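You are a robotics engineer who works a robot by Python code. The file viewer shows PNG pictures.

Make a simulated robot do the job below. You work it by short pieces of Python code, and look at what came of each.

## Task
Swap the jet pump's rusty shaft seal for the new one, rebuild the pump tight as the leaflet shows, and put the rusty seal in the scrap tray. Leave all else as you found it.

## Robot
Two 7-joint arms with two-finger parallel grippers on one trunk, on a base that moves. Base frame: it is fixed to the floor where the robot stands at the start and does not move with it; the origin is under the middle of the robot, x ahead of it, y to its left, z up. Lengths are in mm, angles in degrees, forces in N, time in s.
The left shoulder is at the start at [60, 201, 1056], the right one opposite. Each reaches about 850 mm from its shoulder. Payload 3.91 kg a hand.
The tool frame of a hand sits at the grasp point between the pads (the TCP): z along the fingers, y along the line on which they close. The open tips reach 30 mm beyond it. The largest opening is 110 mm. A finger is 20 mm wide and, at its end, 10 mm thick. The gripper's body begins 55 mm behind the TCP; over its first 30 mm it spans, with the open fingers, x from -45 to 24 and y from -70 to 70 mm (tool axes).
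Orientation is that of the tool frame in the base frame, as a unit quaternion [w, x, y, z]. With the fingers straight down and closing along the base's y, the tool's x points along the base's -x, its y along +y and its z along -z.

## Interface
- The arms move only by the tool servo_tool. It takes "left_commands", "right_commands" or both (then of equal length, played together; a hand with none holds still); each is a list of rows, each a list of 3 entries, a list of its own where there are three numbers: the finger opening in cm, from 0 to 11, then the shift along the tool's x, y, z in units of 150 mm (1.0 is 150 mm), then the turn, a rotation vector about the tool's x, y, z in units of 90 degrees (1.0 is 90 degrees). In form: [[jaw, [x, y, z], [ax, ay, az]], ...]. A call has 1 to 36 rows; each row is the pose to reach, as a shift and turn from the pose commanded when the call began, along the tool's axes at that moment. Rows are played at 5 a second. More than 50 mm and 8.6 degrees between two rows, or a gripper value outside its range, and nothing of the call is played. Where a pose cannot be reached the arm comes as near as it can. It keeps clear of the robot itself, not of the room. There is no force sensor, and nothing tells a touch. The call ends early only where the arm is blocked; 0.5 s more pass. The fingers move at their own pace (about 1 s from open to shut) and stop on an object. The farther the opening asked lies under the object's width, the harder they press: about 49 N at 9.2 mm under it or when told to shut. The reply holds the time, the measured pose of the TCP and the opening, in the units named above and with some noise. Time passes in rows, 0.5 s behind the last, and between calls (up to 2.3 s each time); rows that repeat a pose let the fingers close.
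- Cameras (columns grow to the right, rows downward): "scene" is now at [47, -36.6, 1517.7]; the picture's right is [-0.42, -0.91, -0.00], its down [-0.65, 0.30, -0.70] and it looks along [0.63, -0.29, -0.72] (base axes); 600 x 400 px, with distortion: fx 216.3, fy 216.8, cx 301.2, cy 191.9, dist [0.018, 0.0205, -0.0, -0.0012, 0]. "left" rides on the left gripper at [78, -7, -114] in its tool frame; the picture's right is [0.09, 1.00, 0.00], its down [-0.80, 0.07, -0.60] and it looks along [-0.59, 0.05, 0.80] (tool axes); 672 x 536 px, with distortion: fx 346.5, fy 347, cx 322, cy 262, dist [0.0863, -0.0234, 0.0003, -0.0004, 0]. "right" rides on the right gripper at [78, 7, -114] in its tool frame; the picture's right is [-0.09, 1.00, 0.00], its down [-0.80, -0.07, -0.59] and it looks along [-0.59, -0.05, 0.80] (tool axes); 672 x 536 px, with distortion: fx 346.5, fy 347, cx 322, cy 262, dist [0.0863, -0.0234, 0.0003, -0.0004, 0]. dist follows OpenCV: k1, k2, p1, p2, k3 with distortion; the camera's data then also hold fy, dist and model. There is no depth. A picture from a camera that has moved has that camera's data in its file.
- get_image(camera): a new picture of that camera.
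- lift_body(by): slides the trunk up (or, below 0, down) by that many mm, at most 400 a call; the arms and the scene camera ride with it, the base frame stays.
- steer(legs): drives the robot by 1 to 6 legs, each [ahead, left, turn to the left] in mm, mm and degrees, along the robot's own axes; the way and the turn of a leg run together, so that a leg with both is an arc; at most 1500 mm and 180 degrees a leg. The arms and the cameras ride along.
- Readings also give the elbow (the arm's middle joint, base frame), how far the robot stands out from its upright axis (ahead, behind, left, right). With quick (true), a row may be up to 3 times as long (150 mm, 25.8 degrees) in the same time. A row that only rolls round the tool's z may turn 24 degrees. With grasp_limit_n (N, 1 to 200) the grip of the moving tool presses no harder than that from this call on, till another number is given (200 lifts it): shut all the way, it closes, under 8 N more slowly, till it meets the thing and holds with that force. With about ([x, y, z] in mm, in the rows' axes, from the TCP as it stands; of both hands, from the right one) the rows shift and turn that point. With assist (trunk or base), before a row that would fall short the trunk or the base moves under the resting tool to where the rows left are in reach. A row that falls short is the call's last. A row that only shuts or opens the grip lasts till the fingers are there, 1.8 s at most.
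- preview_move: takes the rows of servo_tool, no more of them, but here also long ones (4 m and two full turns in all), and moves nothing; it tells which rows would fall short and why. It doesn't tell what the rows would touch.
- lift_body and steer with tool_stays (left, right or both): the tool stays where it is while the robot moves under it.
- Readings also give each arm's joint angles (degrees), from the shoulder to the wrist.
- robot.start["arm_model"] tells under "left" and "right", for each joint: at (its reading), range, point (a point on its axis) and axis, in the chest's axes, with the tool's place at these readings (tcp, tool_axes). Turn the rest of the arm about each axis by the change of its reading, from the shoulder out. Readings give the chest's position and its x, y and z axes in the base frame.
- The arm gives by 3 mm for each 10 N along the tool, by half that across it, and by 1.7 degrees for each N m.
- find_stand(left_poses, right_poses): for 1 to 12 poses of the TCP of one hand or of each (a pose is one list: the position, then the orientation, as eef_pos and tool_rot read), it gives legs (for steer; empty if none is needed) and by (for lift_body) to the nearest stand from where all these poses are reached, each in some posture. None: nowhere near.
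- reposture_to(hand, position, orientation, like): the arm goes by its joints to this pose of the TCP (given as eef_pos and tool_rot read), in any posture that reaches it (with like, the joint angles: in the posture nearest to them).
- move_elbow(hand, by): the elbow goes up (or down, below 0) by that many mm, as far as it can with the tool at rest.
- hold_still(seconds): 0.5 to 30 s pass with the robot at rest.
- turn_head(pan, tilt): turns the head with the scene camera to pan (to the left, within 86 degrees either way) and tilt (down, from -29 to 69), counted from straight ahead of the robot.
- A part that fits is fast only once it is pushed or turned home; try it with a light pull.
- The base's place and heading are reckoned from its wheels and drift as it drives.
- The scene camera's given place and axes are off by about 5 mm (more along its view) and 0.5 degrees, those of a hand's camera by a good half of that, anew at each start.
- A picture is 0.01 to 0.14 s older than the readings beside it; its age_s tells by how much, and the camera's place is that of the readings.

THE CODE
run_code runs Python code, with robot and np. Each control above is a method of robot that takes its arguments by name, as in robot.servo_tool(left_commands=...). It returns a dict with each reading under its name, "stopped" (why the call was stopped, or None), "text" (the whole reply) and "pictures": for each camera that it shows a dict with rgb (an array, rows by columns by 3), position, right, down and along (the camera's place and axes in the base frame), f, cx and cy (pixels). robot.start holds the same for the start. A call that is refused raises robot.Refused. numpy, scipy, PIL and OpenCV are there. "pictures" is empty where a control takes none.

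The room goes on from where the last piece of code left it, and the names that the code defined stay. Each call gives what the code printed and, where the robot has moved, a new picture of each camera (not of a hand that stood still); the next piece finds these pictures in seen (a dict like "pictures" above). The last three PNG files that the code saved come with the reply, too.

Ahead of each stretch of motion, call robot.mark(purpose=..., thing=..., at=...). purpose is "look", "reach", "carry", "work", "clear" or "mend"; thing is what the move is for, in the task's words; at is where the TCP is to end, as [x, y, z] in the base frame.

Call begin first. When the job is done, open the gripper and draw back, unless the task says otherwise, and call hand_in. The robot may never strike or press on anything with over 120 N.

Request:
begin()

```text
The code runs in /workdir/runs/start0.
clock: 0.0
left_eef_pos: [376.8, -2.1, 1129.7]
left_tool_rot: [-0.001, -0.001, 1.0, 0.001]
left_gripper_width: 109.9
left_joint angles: [-43.6, 23.9, -2.0, 87.9, -14.2, 82.1, 45.4]
left_elbow: [158.6, 218.3, 1380.0]
right_eef_pos: [182.8, -567.9, 1096.9]
right_tool_rot: [0.0, 0.0, 1.0, 0.001]
right_gripper_width: 109.8
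right_joint angles: [61.1, -4.5, -3.4, 90.7, -9.0, 75.7, -63.7]
right_elbow: [46.3, -293.4, 1380.6]
trunk travel left (down, up): [-500.0, 90.0]
robot x, y, heading: [0.9, 1.1, 0.2]
stands out: [430.0, 287.0, 298.0, 638.0]
chest position: [-0.4, -1.4, 1056.3]
chest axes: [[1.0, 0.0, -0.001], [0.0, 1.0, 0.0011], [0.001, -0.0011, 1.0]]
head pan, tilt: [-24.8, 45.7]
at 0 s; pictures: scene, right, left
```

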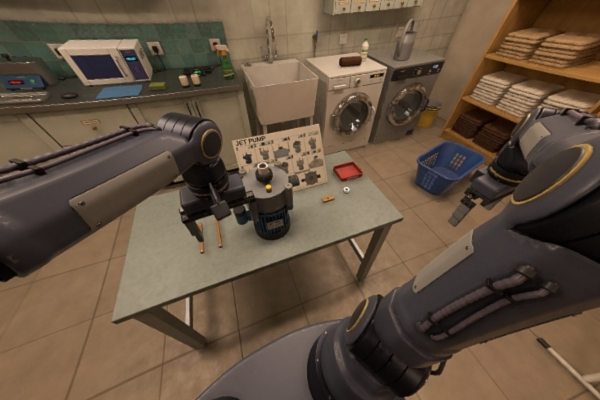

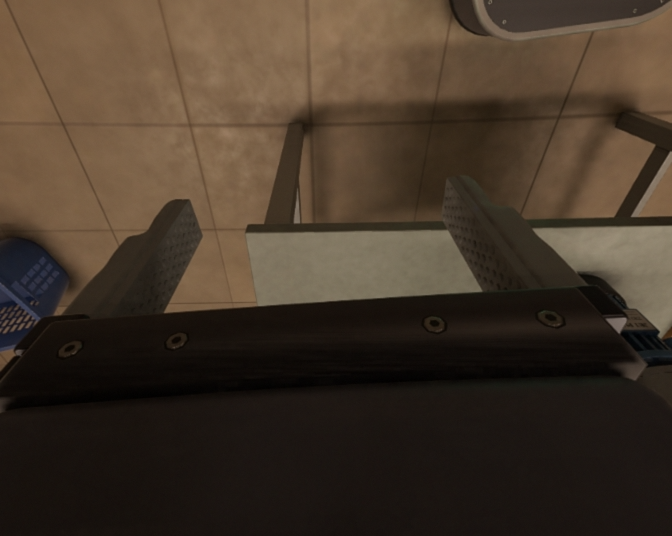

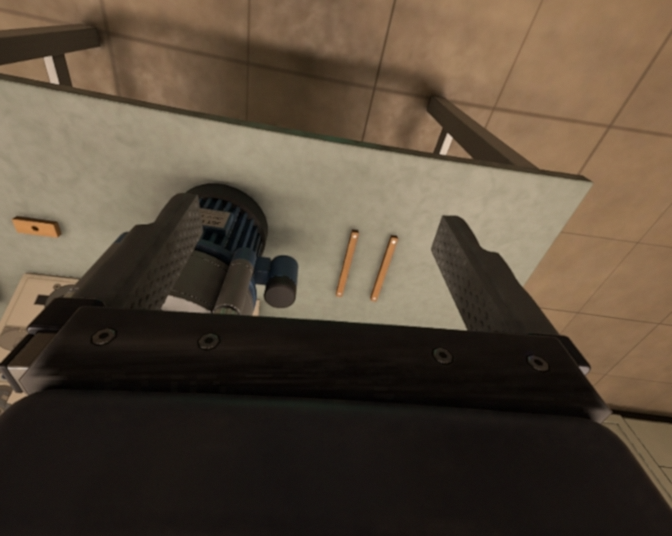

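```python
from PIL import Image
import cv2, json
print(robot.start.keys())
for k,v in robot.start.items():
    if k not in('pictures','text'): print(k, v)
p=robot.start['pictures']
for k in p: print(k,{a:b for a,b in p[k].items() if a!='rgb'})
im=Image.fromarray(p['scene']['rgb']).crop((180,110,400,260)).resize((1320,900),Image.LANCZOS); im.save('a.png')
```

```text
dict_keys(['stopped', 'text', 'clock', 'left_eef_pos', 'left_tool_rot', 'left_gripper_width', 'left_joint angles', 'left_elbow', 'right_eef_pos', 'right_tool_rot', 'right_gripper_width', 'right_joint angles', 'right_elbow', 'trunk travel left (down, up)', 'robot x, y, heading', 'stands out', 'chest position', 'chest axes', 'head pan, tilt', 'pictures', 'arm_model'])
stopped None
clock 0.0
left_eef_pos [376.8, -2.1, 1129.7]
left_tool_rot [-0.001, -0.001, 1.0, 0.001]
left_gripper_width 109.9
left_joint angles [-43.6, 23.9, -2.0, 87.9, -14.2, 82.1, 45.4]
left_elbow [158.6, 218.3, 1380.0]
right_eef_pos [182.8, -567.9, 1096.9]
right_tool_rot [0.0, 0.0, 1.0, 0.001]
right_gripper_width 109.8
right_joint angles [61.1, -4.5, -3.4, 90.7, -9.0, 75.7, -63.7]
right_elbow [46.3, -293.4, 1380.6]
trunk travel left (down, up) [-500.0, 90.0]
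robot x, y, heading [0.9, 1.1, 0.2]
stands out [430.0, 287.0, 298.0, 638.0]
chest position [-0.4, -1.4, 1056.3]
chest axes [[1.0, 0.0, -0.001], [0.0, 1.0, 0.0011], [0.001, -0.0011, 1.0]]
head pan, tilt [-24.8, 45.7]
arm_model {'left': {'at': [-43.62, 23.9, -1.99, 87.91, -14.17, 82.07, 45.38], 'range': [[-129.0, 129.0], [-84.0, 118.0], [-147.0, 147.0], [2.0, 152.0], [-164.0, 164.0], [-115.0, 115.0], [-172.0, 172.0]], 'point': [[59.1, 147.2, -151.1], [59.0, 202.5, 0.1], [88.6, 207.8, 96.9], [157.8, 220.1, 322.8], [227.3, 149.7, 309.2], [374.9, 0.1, 280.2], [375.0, 0.0, 210.2]], 'axis': [[-0.0009, 0.3439, 0.939], [0.6901, 0.6798, -0.2483], [-0.2924, -0.052, -0.9549], [0.6667, 0.7047, -0.2425], [-0.6957, 0.7052, 0.1366], [0.7119, 0.7023, 0.0], [-0.001, 0.001, 1.0]], 'slides': [False, False, False, False, False, False, False], 'tcp': [375.1, -0.1, 75.2], 'tool_axes': [[-1.0, 0.0, -0.001], [0.0, 1.0, -0.001], [0.001, -0.001, -1.0]]}, 'right': {'at': [61.12, -4.46, -3.41, 90.65, -9.0, 75.72, -63.71], 'range': [[-129.0, 129.0], [-84.0, 118.0], [-147.0, 147.0], [2.0, 152.0], [-164.0, 164.0], [-115.0, 115.0], [-172.0, 172.0]], 'point': [[59.1, -145.3, -150.8], [59.0, -200.3, 0.5], [55.1, -228.4, 97.8], [46.0, -293.9, 325.0], [88.8, -380.7, 300.5], [179.9, -565.1, 248.5], [180.0, -565.2, 178.5]], 'axis': [[0.0009, 0.3419, -0.9397], [0.8755, 0.4539, 0.166], [-0.0384, -0.277, 0.9601], [0.9026, 0.4026, 0.1523], [0.4292, -0.8693, -0.2454], [0.8968, 0.4425, 0.0007], [0.0012, -0.001, -1.0]], 'slides': [False, False, False, False, False, False, False], 'tcp': [180.1, -565.3, 43.5], 'tool_axes': [[-1.0, 0.0004, -0.0012], [0.0004, 1.0, -0.001], [0.0012, -0.001, -1.0]]}}
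scene {'position': array([  47. ,  -36.6, 1517.7]), 'right': array([-4.199e-01, -9.076e-01, -6.000e-04]), 'down': array([-0.6502,  0.3012, -0.6975]), 'along': array([ 0.6332, -0.2925, -0.7166]), 'f': 216.3, 'cx': 301.2, 'cy': 191.9, 'fy': 216.8, 'dist': array([ 0.018 ,  0.0205, -0.    , -0.0012,  0.    ]), 'model': 'radial', 'age_s': 0.028}
right {'position': array([ 104.7, -561. , 1212.2]), 'right': array([ 8.96e-02,  9.96e-01, -4.00e-04]), 'down': array([ 0.8008, -0.0718,  0.5945]), 'along': array([ 0.5922, -0.0536, -0.804 ]), 'f': 346.5, 'cx': 322.0, 'cy': 262.0, 'fy': 347.0, 'dist': array([ 0.0863, -0.0234,  0.0003, -0.0004,  0.    ]), 'model': 'radial', 'age_s': 0.043}
left {'position': array([ 299.1,   -9.2, 1243.7]), 'right': array([-0.0879,  0.9961,  0.0018]), 'down': array([0.8011, 0.0697, 0.5945]), 'along': array([ 0.592 ,  0.0537, -0.8041]), 'f': 346.5, 'cx': 322.0, 'cy': 262.0, 'fy': 347.0, 'dist': array([ 0.0863, -0.0234,  0.0003, -0.0004,  0.    ]), 'model': 'radial', 'age_s': 0.042}
at 0 s; pictures: a.png
```

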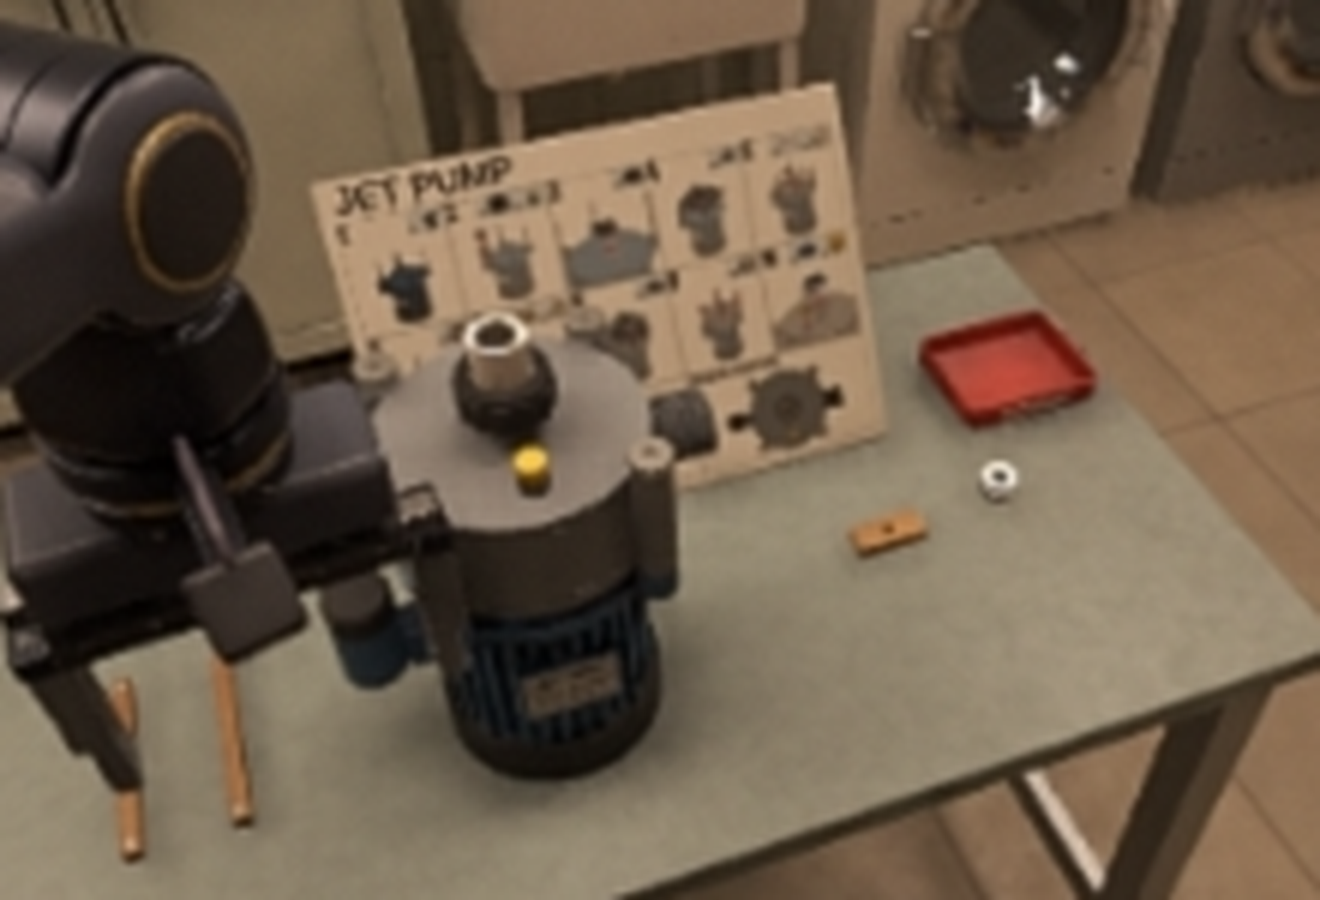

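```python
from scipy.spatial.transform import Rotation as Rot
def K(p): return np.array([[p['f'],0,p['cx']],[0,p.get('fy',p['f']),p['cy']],[0,0,1.]])
def Rc(p): return np.array([p['right'],p['down'],p['along']]).T
def ray(p,u,v):
    xy=cv2.undistortPoints(np.array([[[u,v]]],float),K(p),np.array(p['dist'],float))[0,0]
    d=Rc(p)@np.array([xy[0],xy[1],1.]); return np.array(p['position'],float),d/np.linalg.norm(d)
def onz(p,u,v,z):
    o,d=ray(p,u,v); return o+d*(z-o[2])/d[2]
def proj(p,X):
    X=np.atleast_2d(np.array(X,float)); c=(X-np.array(p['position']))@Rc(p)
    uv,_=cv2.projectPoints(c,np.zeros(3),np.zeros(3),K(p),np.array(p['dist'],float)); return uv[:,0,:]
def tri(*obs):
    A=np.zeros((3,3));b=np.zeros(3);rs=[]
    for p,u,v in obs:
        o,d=ray(p,u,v);M=np.eye(3)-np.outer(d,d);A+=M;b+=M@o;rs.append((o,M))
    X=np.linalg.solve(A,b); return X.round(1),[round(float(np.linalg.norm(M@(X-o))),1) for o,M in rs]
def crop(p,box,s,name,rot=False,gain=1.0,gam=1.0):
    a=p['rgb'] if isinstance(p,dict) else p
    a=(np.clip((a/255.)**gam*gain,0,1)*255).astype(np.uint8)
    im=Image.fromarray(a).crop(box).resize((int((box[2]-box[0])*s),int((box[3]-box[1])*s)),Image.BICUBIC)
    if rot: im=im.rotate(180)
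    im.save(name)
P0=robot.start['pictures']
S,L,R=P0['scene'],P0['left'],P0['right']
print('corner L',tri((S,112,321),(L,591,181)))
print('corner R',tri((S,403,218),(R,247,232)))
print('rod1 near',tri((S,220,246.5),(L,355,233)))
print('rod2 near',tri((S,202,252),(L,394,239)))
print('plate',tri((S,328,198.5),(L,36,227)))
crop(L,(0,130,440,340),3,'a.png',rot=True,gam=0.7)
```

```text
corner L (array([491.3, 426.1, 717.1]), [3.6, 3.6])
corner R (array([ 399.6, -713.4,  719.9]), [4.2, 4.2])
rod1 near (array([639.6,  81.6, 678.3]), [3.8, 3.8])
rod2 near (array([618.6, 145.6, 719.6]), [4.9, 4.9])
plate (array([ 666.6, -473.7,  701.9]), [0.8, 0.8])
at 0 s; pictures: a.png
```

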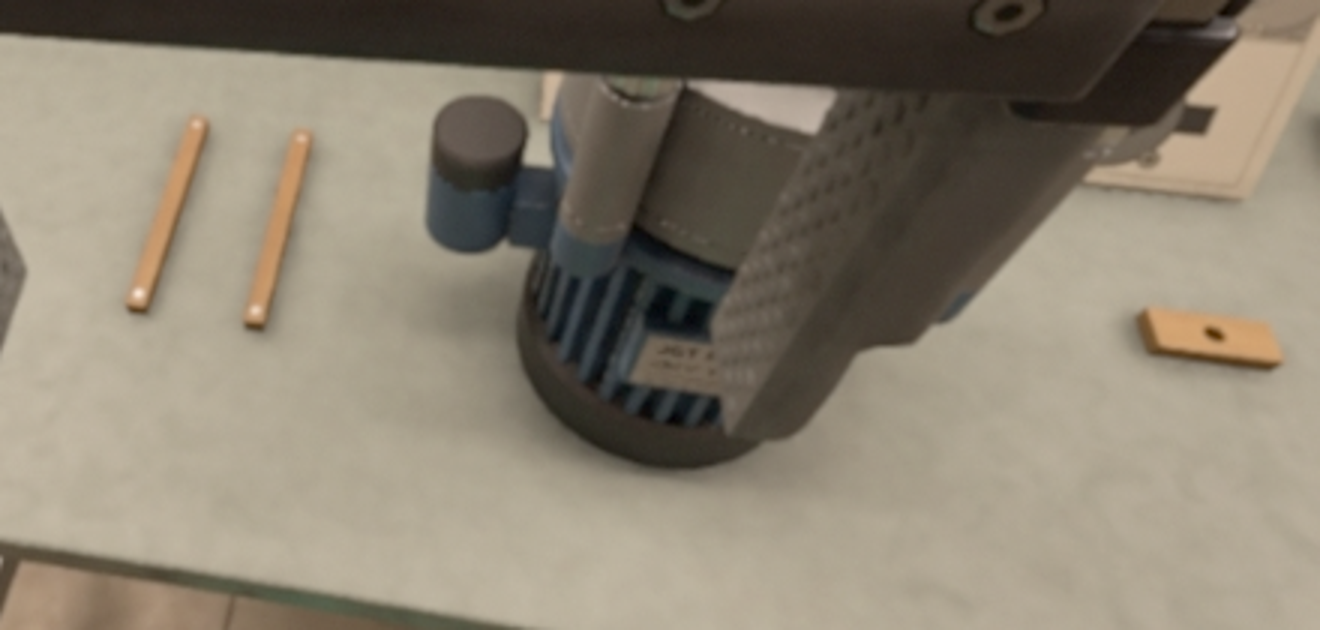

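```python
def sc(u,v): return (180+u/6,110+v/6)
for n,(u,v) in dict(leafBR=(888,435),leafBmid=(680,487),tray=(1005,375),seal=(998,488),plate=(888,533),pumpfront=(560,775),tablefar=(985,245)).items():
    print(n,onz(S,*sc(u,v),715).round())
for z in (850,900,950,1000):
    print(z,'TL',onz(S,*sc(312,183),z).round(),'TR',onz(S,*sc(832,86),z).round(),'pumptop',onz(S,*sc(515,430),z).round(), 'port',onz(S,*sc(495,333),z).round())
print('leaf BR',tri((S,*sc(888,435)),(L,27,274)))
print('cap top',tri((S,*sc(355,590)),(L,281,296)))
print('base front',onz(L,215,184,715), onz(L,267,230,715))
```

```text
leafBR [ 760. -525.  715.]
leafBmid [ 778. -329.  715.]
tray [ 785. -667.  715.]
seal [ 662. -579.  715.]
plate [ 656. -466.  715.]
pumpfront [ 551. -139.  715.]
tablefar [ 971. -764.  715.]
850 TL [1161. -127.  850.] TR [1118. -651.  850.] pumptop [ 762. -191.  850.] port [ 879. -213.  850.]
900 TL [1078. -120.  900.] TR [1038. -605.  900.] pumptop [ 709. -180.  900.] port [ 817. -200.  900.]
950 TL [ 994. -113.  950.] TR [ 958. -559.  950.] pumptop [ 655. -168.  950.] port [ 755. -187.  950.]
1000 TL [ 911. -107. 1000.] TR [ 877. -513. 1000.] pumptop [ 602. -157. 1000.] port [ 692. -173. 1000.]
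leaf BR (array([ 788.6, -544.8,  684.1]), [1.2, 1.2])
cap top (array([746. , -46.7, 753.9]), [0.1, 0.1])
base front [ 547.9101505  -159.16408652  715.        ] [626.6651534 -77.1108409 715.       ]
at 0 s; pictures: none, as the robot has not moved
```

```python
from scipy.spatial.transform import Slerp
def q2R(q): return Rot.from_quat([q[1],q[2],q[3],q[0]])
def R2q(R): q=R.as_quat(); return [float(q[3]),float(q[0]),float(q[1]),float(q[2])]
DOWN=q2R([0,0,1,0])
def ori(yaw=0,tilt=0,roll=0):
    # roll: about vertical before tilting; tilt: fingers swing to heading yaw
    return Rot.from_euler('z',yaw,degrees=True)*Rot.from_euler('y',-tilt,degrees=True)*Rot.from_euler('z',roll,degrees=True)*DOWN
last=dict(robot.start)
cmd={h:[np.array(last[h+'_eef_pos'],float),q2R(last[h+'_tool_rot']),110.] for h in('left','right')}
def sync(r,hands=('left','right')):
    global last
    last.update({k:v for k,v in r.items() if k!='pictures'})
    for h in hands: cmd[h][0]=np.array(last[h+'_eef_pos'],float);cmd[h][1]=q2R(last[h+'_tool_rot'])
def path(h,wps,v=40,w=7.5,ease=True,start=None):
    """wps: list of (pos|None, rot|None, jaw|None[, v]); returns list of (p,R,jaw) per row"""
    p,Rr,j=start or cmd[h]; nodes=[(np.array(p,float),Rr,j)]; T=[0]
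    for wp in wps:
        a=nodes[-1]; n=(a[0] if wp[0] is None else np.array(wp[0],float), a[1] if wp[1] is None else wp[1], a[2] if wp[2] is None else wp[2])
        vv=wp[3] if len(wp)>3 else v
        rv=(a[1].inv()*n[1]).as_rotvec(degrees=True)
        ang=np.linalg.norm(rv)
        t=max(np.linalg.norm(n[0]-a[0])/vv, ang/w, 1e-3 if n[2]==a[2] else 1.0)
        nodes.append(n);T.append(T[-1]+t)
    T=np.array(T); tot=T[-1]
    if ease and tot>2:
        N=int(np.ceil(tot+1.0)); st=np.ones(N); st[0]=0.5; st[-1]=0.5; ts=np.cumsum(st)/st.sum()*tot
    else:
        N=max(1,int(np.ceil(tot-1e-6))); ts=np.arange(1,N+1)/N*tot
    out=[]
    for t in ts:
        i=min(max(np.searchsorted(T,t-1e-9)-1,0),len(T)-2); s=float(np.clip((t-T[i])/(T[i+1]-T[i]),0,1)); a,b=nodes[i],nodes[i+1]
        out.append((a[0]+(b[0]-a[0])*s, a[1]*Rot.from_rotvec((a[1].inv()*b[1]).as_rotvec()*s), a[2]+(b[2]-a[2])*s))
    return out
def torows(h,seq):
    p0,R0,_=cmd[h]
    return [[float(np.clip(j/10,0,11)),(R0.inv().apply(p-p0)/150).tolist(),((R0.inv()*Rr).as_rotvec(degrees=True)/90).tolist()] for p,Rr,j in seq]
def show(r,hands=('left','right')):
    for h in hands:
        Rm=q2R(r[h+'_tool_rot']); e=(cmd[h][1].inv()*Rm).as_rotvec(degrees=True)
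        print(h,'pos',r[h+'_eef_pos'],'err',(np.array(r[h+'_eef_pos'])-cmd[h][0]).round(1),'rerr',e.round(1),'w',r[h+'_gripper_width'],'J',r[h+'_joint angles'])
    if r['stopped']: print('STOPPED',r['stopped'])
def play(left=None,right=None,quiet=False,**kw):
    seqs={h:list(s) for h,s in(('left',left),('right',right)) if s}
    n=max(len(s) for s in seqs.values())
    for s in seqs.values(): s+= [s[-1]]*(n-len(s))
    for i in range(0,n,36):
        r=robot.servo_tool(**{h+'_commands':torows(h,s[i:i+36]) for h,s in seqs.items()},**kw)
        last.update({k:v for k,v in r.items() if k!='pictures'})
        for h,s in seqs.items(): e=s[i:i+36][-1]; cmd[h]=[e[0].copy(),e[1],e[2]]
        if r['stopped']:
            show(r,seqs); print(r['text']); sync(r,seqs); return r
    if not quiet: show(r,seqs)
    return r
def prev(h,seq):
    step=max(1,int(np.ceil(len(seq)/35))); s=seq[::step]+[seq[-1]]
    r=robot.preview_move(**{h+'_commands':torows(h,s[:36])}); print(r['text'])
seq=path('right',[((590,-430,1030),ori(12,45),None)])
prev('right',seq)
```

```text
every row is in reach
at 0 s; pictures: scene
```

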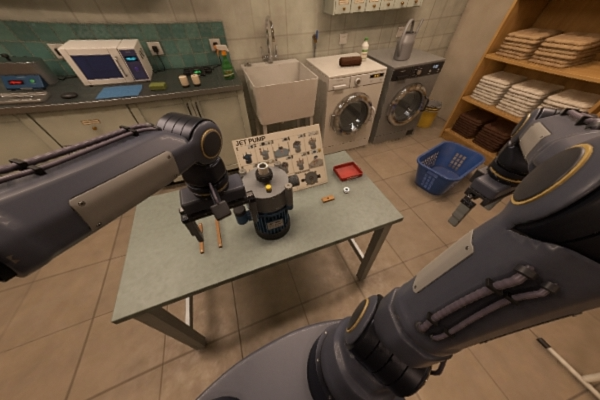

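```python
robot.mark(purpose='look',thing='leaflet',at=[590,-430,1030])
r=play(right=seq)
A1=robot.get_image(camera='right')['pictures']['right']
crop(A1,(0,0,672,320),2,'a.png',rot=True,gam=0.8)
```

```text
right pos [589.2, -431.3, 1031.2] err [-0.8 -1.3  1.2] rerr [ 0.1 -0.1 -0.1] w 109.8 J [40.8, 25.3, 18.6, 85.3, 10.3, 28.2, -54.3]
at 4 s; pictures: scene, right, a.png
```

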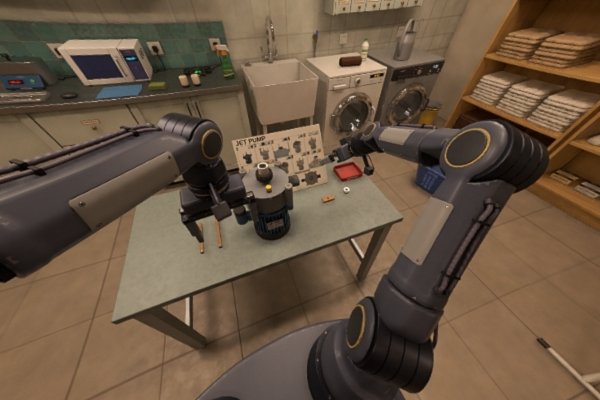

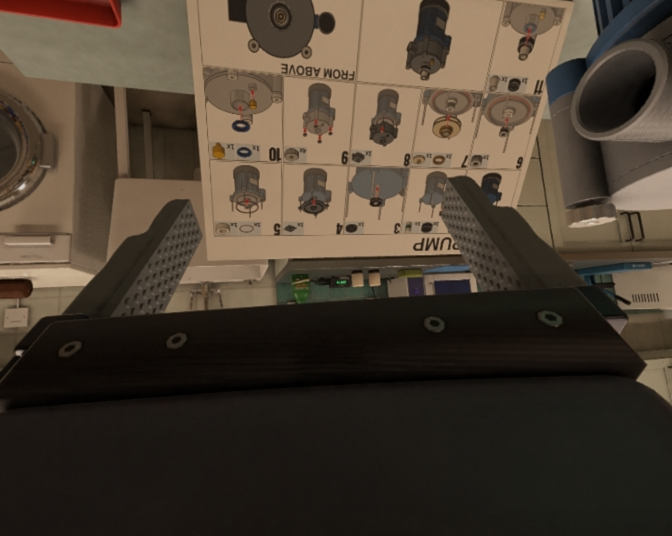

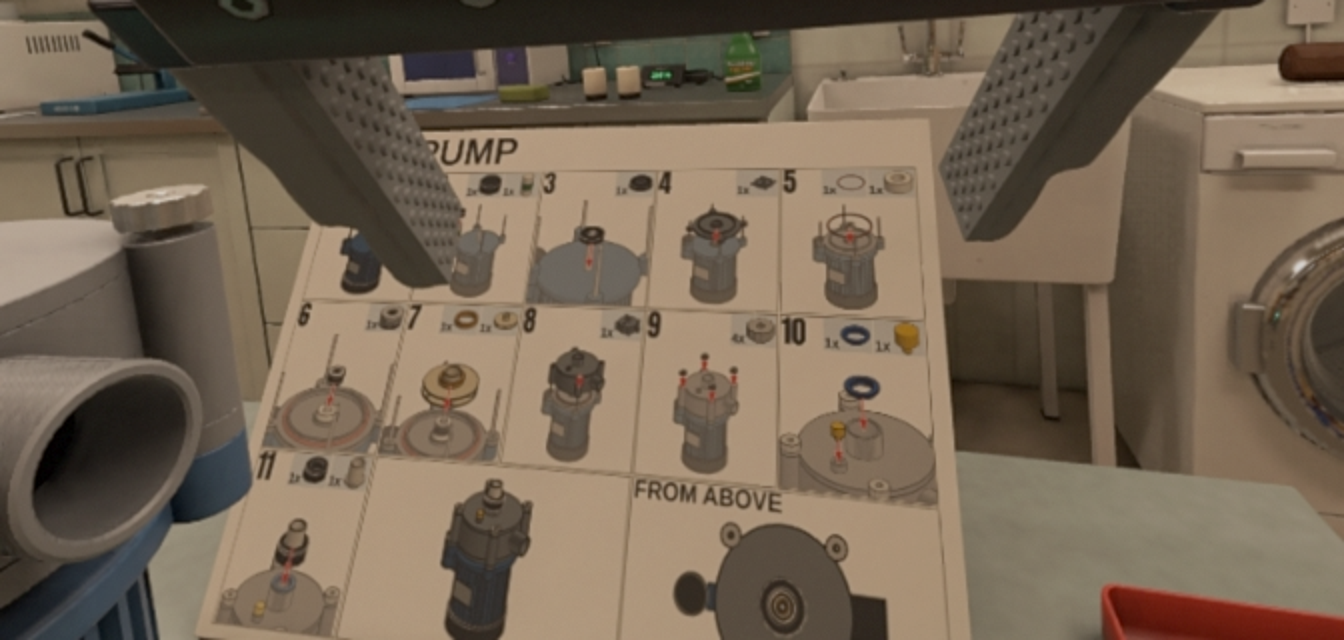

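```python
ims=[robot.get_image(camera='right')['pictures']['right']['rgb'].astype(float) for i in range(8)]
avg=np.mean(ims,0)
crop(avg,(350,80,560,250),6,'a.png',rot=True,gain=1.35)
crop(avg,(190,70,400,250),6,'b.png',rot=True,gain=1.35)
crop(avg,(190,0,580,100),4,'c.png',rot=True,gain=1.35)
print('leaf TR',tri((S,*sc(832,86)),(A1,207.5,260)))
print('nut FR?',tri((S,*sc(652,453)),(A1,590,222)),'nut BR',tri((S,*sc(580,320)),(A1,590,222)))
```

```text
leaf TR (array([ 906.4, -528. ,  981. ]), [1.6, 1.6])
nut FR? (array([ 611.5, -250.5,  985.7]), [36.9, 36.9]) nut BR (array([ 674.2, -223.9, 1003.6]), [2.3, 2.3])
at 4 s; pictures: a.png, b.png, c.png
```

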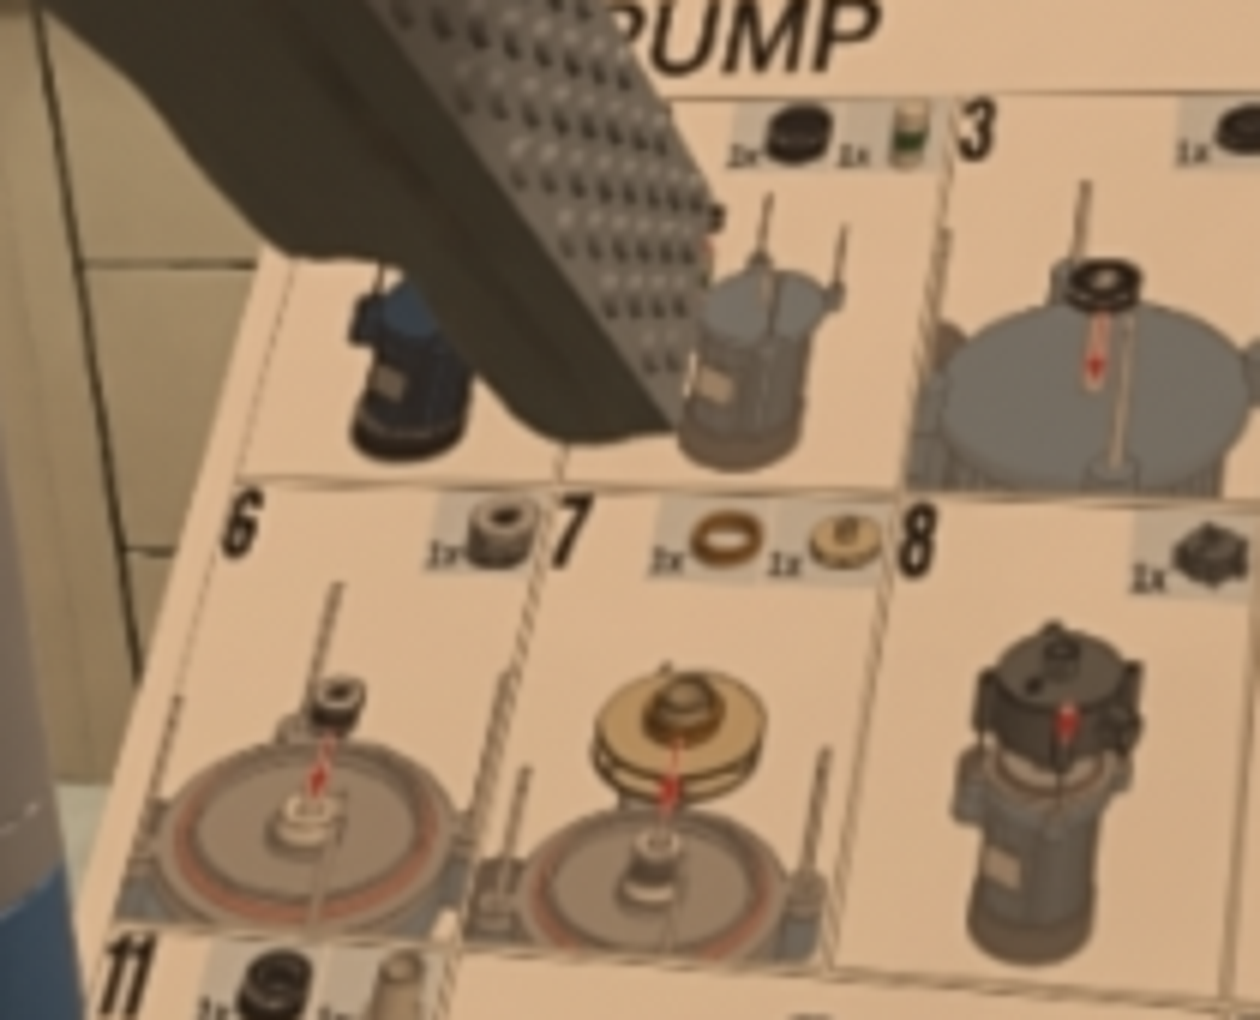

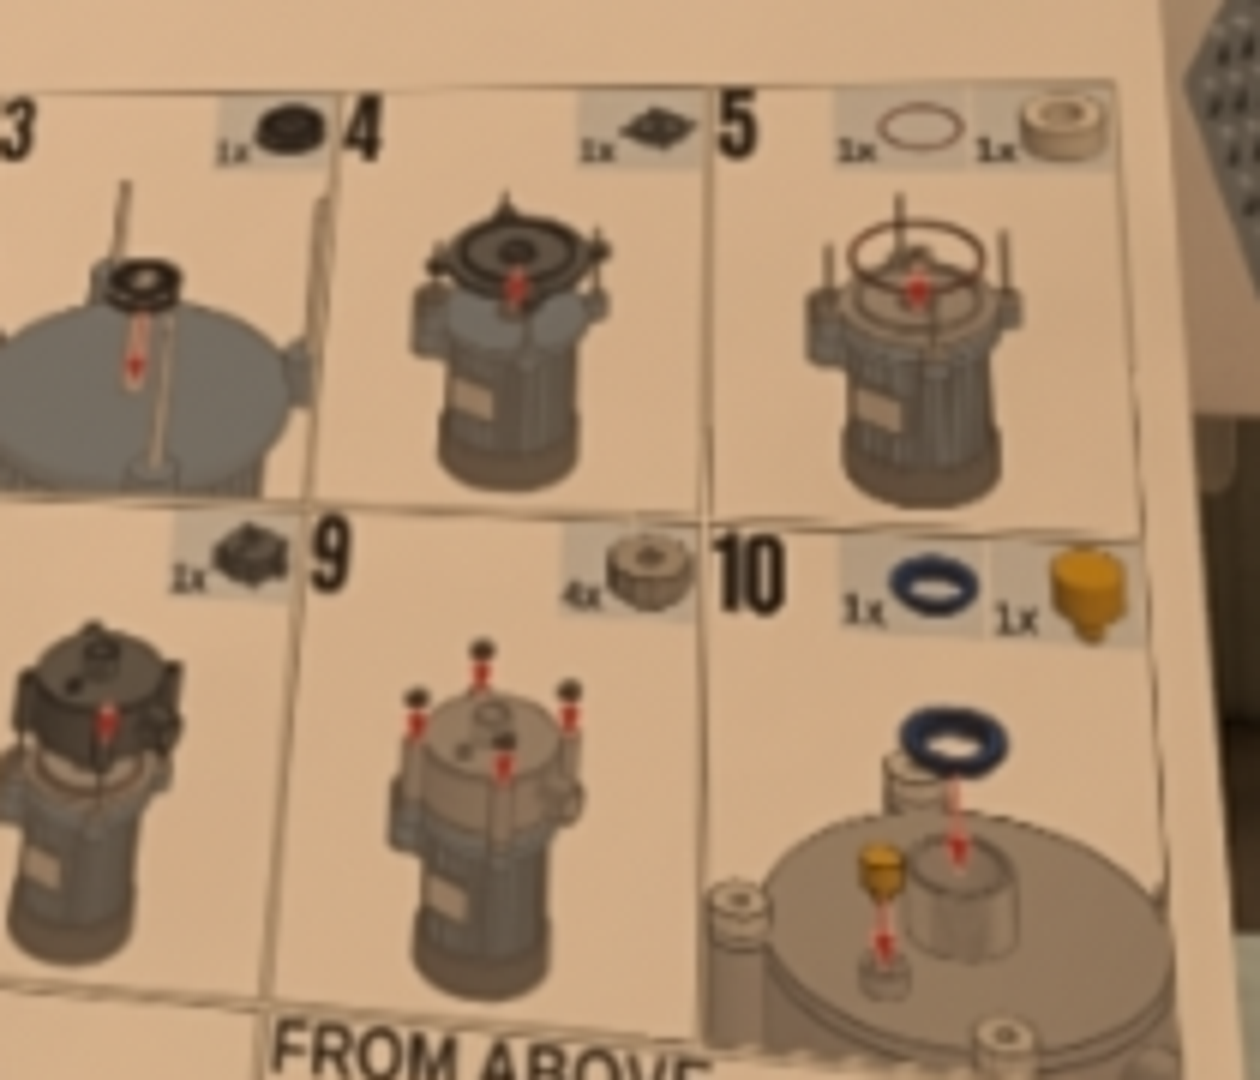

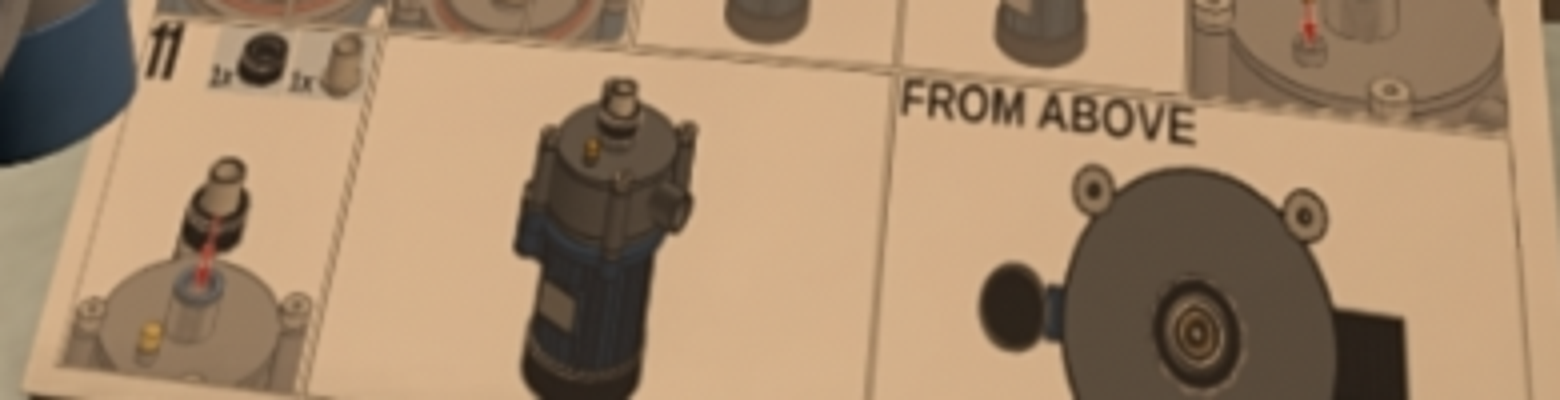

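```python
robot.mark(purpose='reach',thing='jet pump',at=[547,-112,1130])
r=robot.steer(legs=[[170,-110,0]],tool_stays='right')
print(r['text']); sync(r)
```

```text
clock: 8.4
left_eef_pos: [544.2, -115.7, 1130.1]
left_tool_rot: [-0.001, 0.002, 1.0, 0.0]
left_gripper_width: 109.9
left_joint angles: [-43.7, 23.9, -2.0, 88.0, -14.2, 82.1, 45.5]
left_elbow: [329.7, 107.3, 1380.6]
right_eef_pos: [584.3, -433.4, 1032.0]
right_tool_rot: [0.381, -0.096, 0.919, 0.04]
right_gripper_width: 109.8
right_joint angles: [55.7, -4.8, 29.9, 127.7, 47.5, 18.8, -85.6]
right_elbow: [211.0, -402.6, 1381.7]
trunk travel left (down, up): [-500.0, 90.0]
robot x, y, heading: [166.5, -107.9, -0.2]
stands out: [459.0, 287.0, 298.0, 400.0]
chest position: [169.5, -111.5, 1055.3]
chest axes: [[1.0, -0.0043, -0.0013], [0.0043, 1.0, 0.001], [0.0013, -0.001, 1.0]]
head pan, tilt: [-24.8, 45.7]
at 8 s; pictures: scene, left
```

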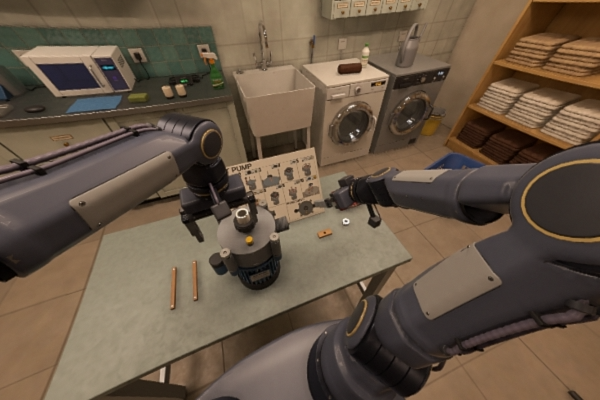

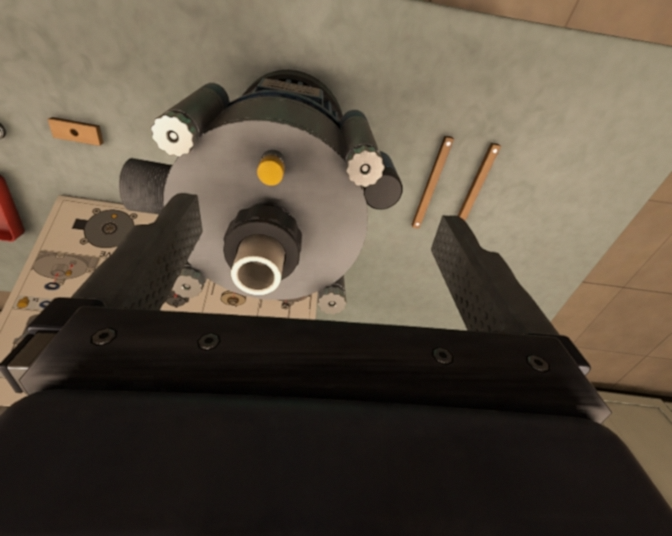

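```python
def grab(c,n=4):
    ps=[robot.get_image(camera=c)['pictures'][c] for i in range(n)]
    p=dict(ps[-1]); p['rgb']=np.mean([q['rgb'].astype(float) for q in ps],0)
    for k in('position','right','down','along'): p[k]=np.mean([np.array(q[k],float) for q in ps],0)
    U,_,Vt=np.linalg.svd(Rc(p)); M=U@Vt; p['right'],p['down'],p['along']=M.T
    p['sd']=np.std([np.array(q['position'],float) for q in ps],0)
    return p
r=robot.get_image(camera='left'); print({k:v for k,v in r.items() if k not in('pictures',)})
L1=grab('left',6);R1=grab('right',6);S1=grab('scene',6)
print(L1['sd'],R1['sd'],S1['sd'],L1['position'])
crop(L1,(110,60,430,330),4,'a.png',gam=0.8)
crop(S1,(150,150,370,320),6,'b.png',gam=0.8)
crop(R1,(470,0,672,260),4,'c.png',gam=0.8)
```

```text
{'stopped': None, 'text': 'taken', 'taken': ''}
[5.68434189e-14 1.42108547e-14 0.00000000e+00] [0. 0. 0.] [0.00000000e+00 0.00000000e+00 2.27373675e-13] [ 468.1 -121.1 1244. ]
at 8 s; pictures: a.png, b.png, c.png
```

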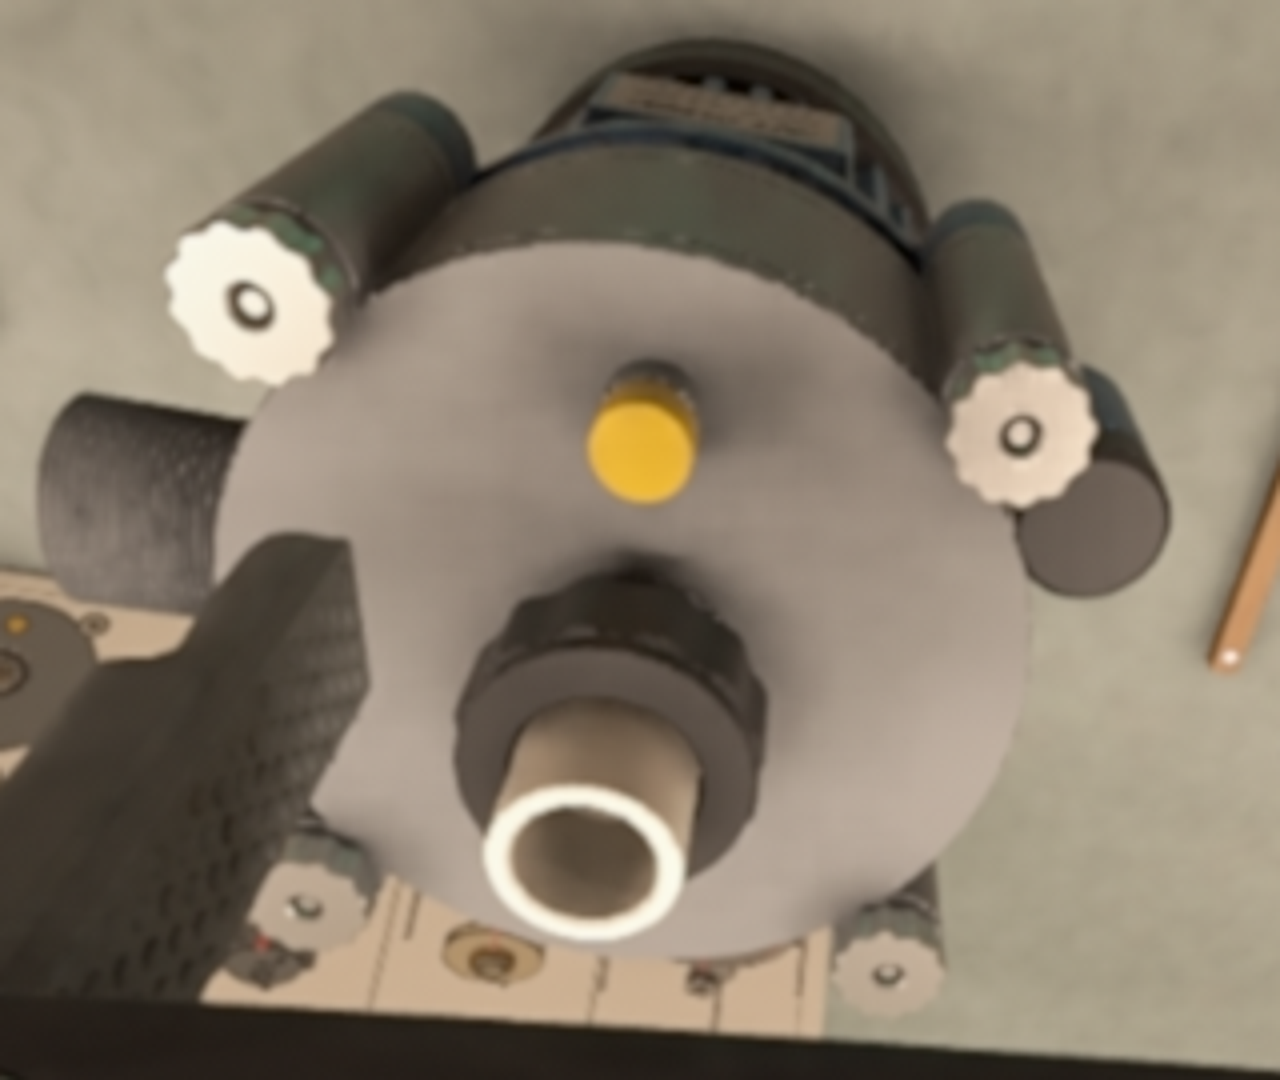

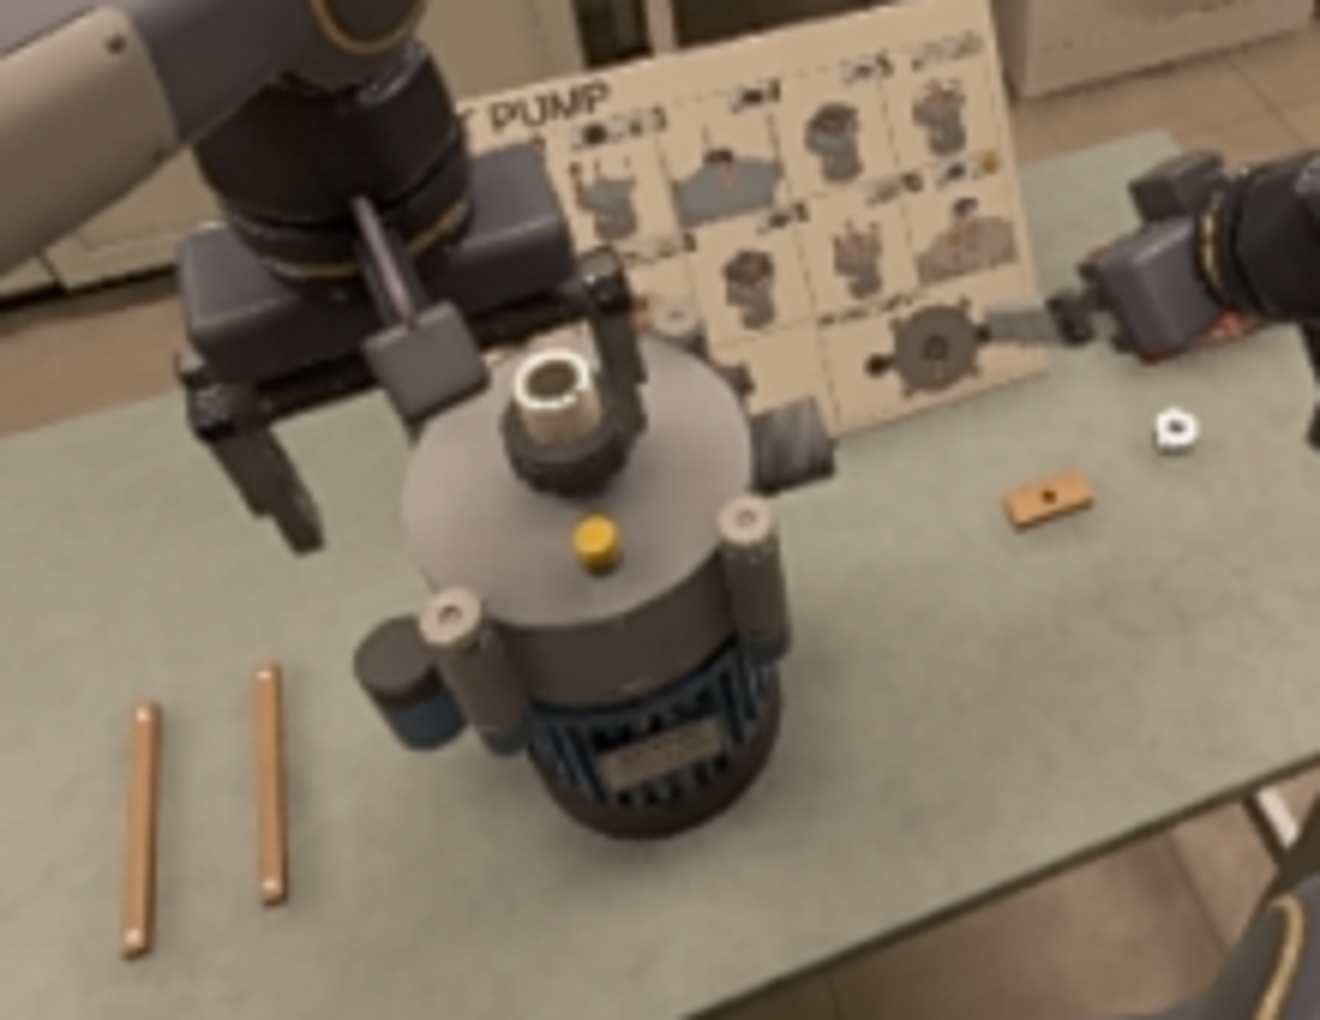

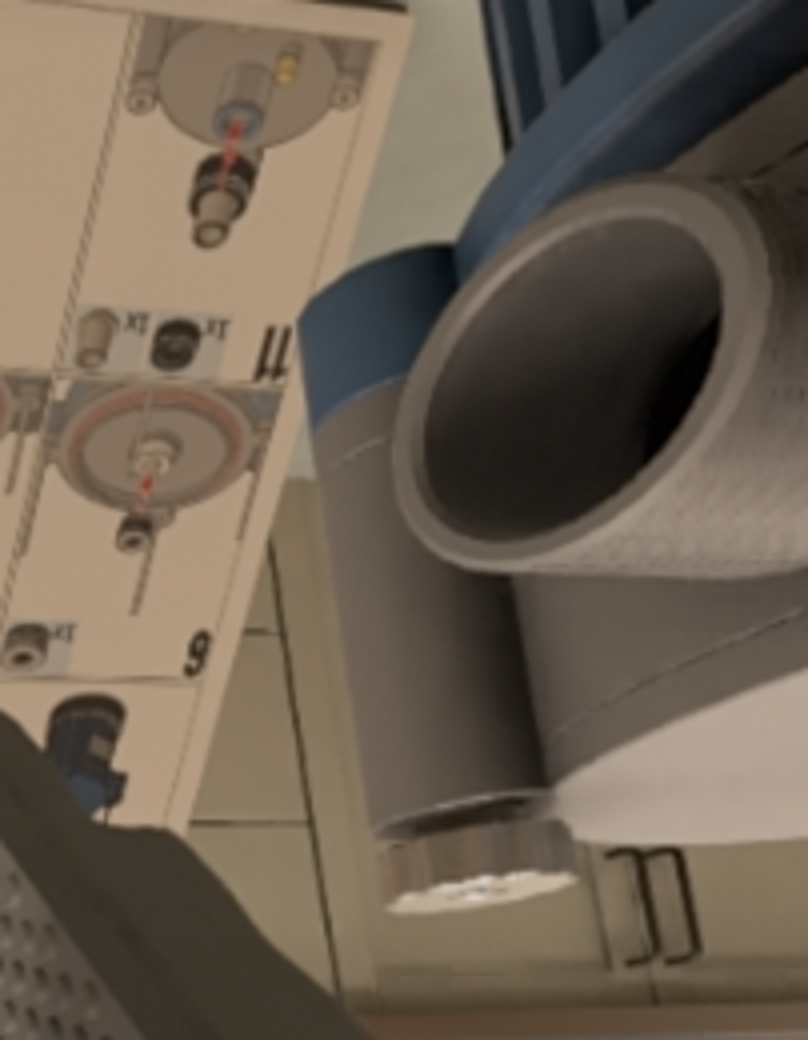

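```python
def uc(box,s): return lambda x,y:(box[0]+x/s-0.5,box[1]+y/s-0.5)
l=uc((110,60),4); s_=uc((150,150),6); rr=uc((470,0),4)
print('FR',tri((L1,*l(251,304)),(S1,*s_(746,518))))
print('FL',tri((L1,*l(1021,435)),(S1,*s_(450,614))))
print('BR',tri((L1,*l(306,906)),(S1,*s_(676,316))),tri((L1,*l(306,906)),(R1,*rr(481,892))))
print('tail',tri((L1,*l(584,862)),(S1,*s_(552,378))))
print('plug',tri((L1,*l(641,451)),(S1,*s_(595,537))))
print('rod1',tri((L1,448,143),(S1,*s_(272,885))),tri((L1,417,224),(S1,*s_(266,674))))
print('rod2',tri((L1,495,150),(S1,*s_(134,937))))
print('block',tri((L1,74.5,132),(S1,*s_(1048,496))))
print('seal',tri((S,*sc(998,478)),(S1,*s_(1176,428))))
for z in (995,1000,1005,1010):
    N=[onz(L1,*l(*x),z) for x in[(251,304),(1021,435),(888,973),(306,906)]]
    print(z,np.round(N,1).tolist(),[round(np.linalg.norm(N[i]-N[i-1]),1) for i in range(4)],np.mean(N,0).round(1))
    print(' nut dia',np.linalg.norm(onz(L1,*l(947,430),z)-onz(L1,*l(1097,438),z)))
```

```text
FR (array([ 553.3, -219.3,  993. ]), [1.7, 1.7])
FL (array([560.1, -83.8, 999.8]), [2.3, 2.3])
BR (array([ 692.7, -230.3,  990.2]), [0.1, 0.1]) (array([ 677.4, -222.5, 1002.7]), [3.6, 3.6])
tail (array([ 639.3, -157.9, 1034.2]), [0.6, 0.6])
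plug (array([ 571.3, -152.1,  996.8]), [1.6, 1.6])
rod1 (array([616.6,  74.8, 723.5]), [4.0, 4.0]) (array([747.8,  61.7, 732.7]), [3.7, 3.7])
rod2 (array([620.4, 144.2, 727.2]), [4.2, 4.2])
block (array([ 658.6, -465.6,  709.8]), [2.4, 2.4])
seal (array([ 665.5, -579.6,  723.1]), [0.1, 0.1])
995 [[551.4, -217.0, 995.0], [562.4, -80.7, 995.0], [699.1, -91.7, 995.0], [688.5, -228.3, 995.0]] [np.float64(137.6), np.float64(136.7), np.float64(137.2), np.float64(137.0)] [ 625.4 -154.4  995. ]
 nut dia 27.866296467813736
1000 [[549.7, -215.1, 1000.0], [560.5, -81.6, 1000.0], [694.5, -92.3, 1000.0], [684.1, -226.1, 1000.0]] [np.float64(134.8), np.float64(134.0), np.float64(134.4), np.float64(134.2)] [ 622.2 -153.8 1000. ]
 nut dia 27.30673228171306
1005 [[548.1, -213.2, 1005.0], [558.6, -82.4, 1005.0], [689.8, -92.9, 1005.0], [679.7, -224.0, 1005.0]] [np.float64(132.1), np.float64(131.2), np.float64(131.7), np.float64(131.5)] [ 619.  -153.1 1005. ]
 nut dia 26.74716809561238
1010 [[546.4, -211.3, 1010.0], [556.7, -83.2, 1010.0], [685.2, -93.5, 1010.0], [675.3, -221.8, 1010.0]] [np.float64(129.3), np.float64(128.5), np.float64(128.9), np.float64(128.7)] [ 615.9 -152.4 1010. ]
 nut dia 26.187603909511704
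at 8 s; pictures: none, as the robot has not moved
```

```python
r=robot.preview_move(left_commands=[[11,[0,0,0],[0,0,0]]]); print({k:v for k,v in r.items() if k!='pictures'})
def mount(p,pos,q):
    Rt=q2R(q); return Rt.inv().apply(np.array(p['position'])-np.array(pos)).round(2),(Rt.inv().as_matrix()@Rc(p)).T.round(4).tolist()
print(mount(L,robot.start['left_eef_pos'],robot.start['left_tool_rot']))
print(mount(L1,last['left_eef_pos'],last['left_tool_rot']))
print(mount(R,robot.start['right_eef_pos'],robot.start['right_tool_rot']))
print(mount(R1,last['right_eef_pos'],last['right_tool_rot']))
print(mount(A1,[589.2,-431.3,1031.2],R2q(ori(12,45))),mount(A1,[590,-430,1030],R2q(ori(12,45))))
for i in range(3):
    r=robot.hold_still(seconds=0.5); p=robot.get_image(camera='left')['pictures']['left']
    print(r['clock'],r['left_eef_pos'],r['left_tool_rot'],p['position'],p['along'],p['right'],r['chest position'],r['robot x, y, heading'],r['left_joint angles'])
```

```text
{'stopped': None, 'text': 'every row is in reach', 'every row is in reach': ''}
(array([  77.94,   -6.72, -113.86]), [[0.0859, 0.9963, 0.0004], [-0.8, 0.0693, -0.596], [-0.5937, 0.0509, 0.803]])
(array([  76.31,   -5.7 , -113.75]), [[0.0879, 0.9961, -0.0024], [-0.8011, 0.0692, -0.5946], [-0.5921, 0.0542, 0.8041]])
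(array([  78.1 ,    7.13, -115.29]), [[-0.0896, 0.996, 0.0024], [-0.8008, -0.0706, -0.5946], [-0.5922, -0.0552, 0.8039]])
(array([  78.72,    6.3 , -113.07]), [[-0.0877, 0.9961, 0.0029], [-0.8011, -0.0688, -0.5946], [-0.5921, -0.0545, 0.804]])
(array([  78.  ,    7.56, -114.48]), [[-0.0858, 0.9963, 0.0019], [-0.8011, -0.0679, -0.5948], [-0.5925, -0.0526, 0.804]]) (array([  77.89,    6.46, -116.07]), [[-0.0858, 0.9963, 0.0019], [-0.8011, -0.0679, -0.5948], [-0.5925, -0.0526, 0.804]])
8.9 [544.3, -115.3, 1130.1] [-0.001, 0.002, 1.0, 0.0] [ 468.3 -120.6 1244. ] [ 0.5906  0.0515 -0.8053] [-0.084   0.9965  0.0022] [169.3, -111.1, 1055.3] [166.4, -107.9, -0.2] [-43.6, 24.0, -2.0, 87.9, -14.2, 82.1, 45.4]
9.4 [544.2, -115.2, 1130.1] [-0.001, 0.002, 1.0, 0.0] [ 468.2 -120.6 1244. ] [ 0.5906  0.0515 -0.8053] [-0.084   0.9965  0.0022] [169.2, -111.1, 1055.3] [166.3, -107.8, -0.2] [-43.6, 24.0, -2.0, 87.9, -14.2, 82.1, 45.4]
9.9 [544.2, -115.2, 1130.1] [-0.001, 0.002, 1.0, 0.0] [ 468.2 -120.6 1244. ] [ 0.5906  0.0515 -0.8053] [-0.084   0.9965  0.0022] [169.2, -111.1, 1055.3] [166.3, -107.8, -0.2] [-43.6, 24.0, -2.0, 87.9, -14.2, 82.1, 45.4]
at 10 s; pictures: scene
```

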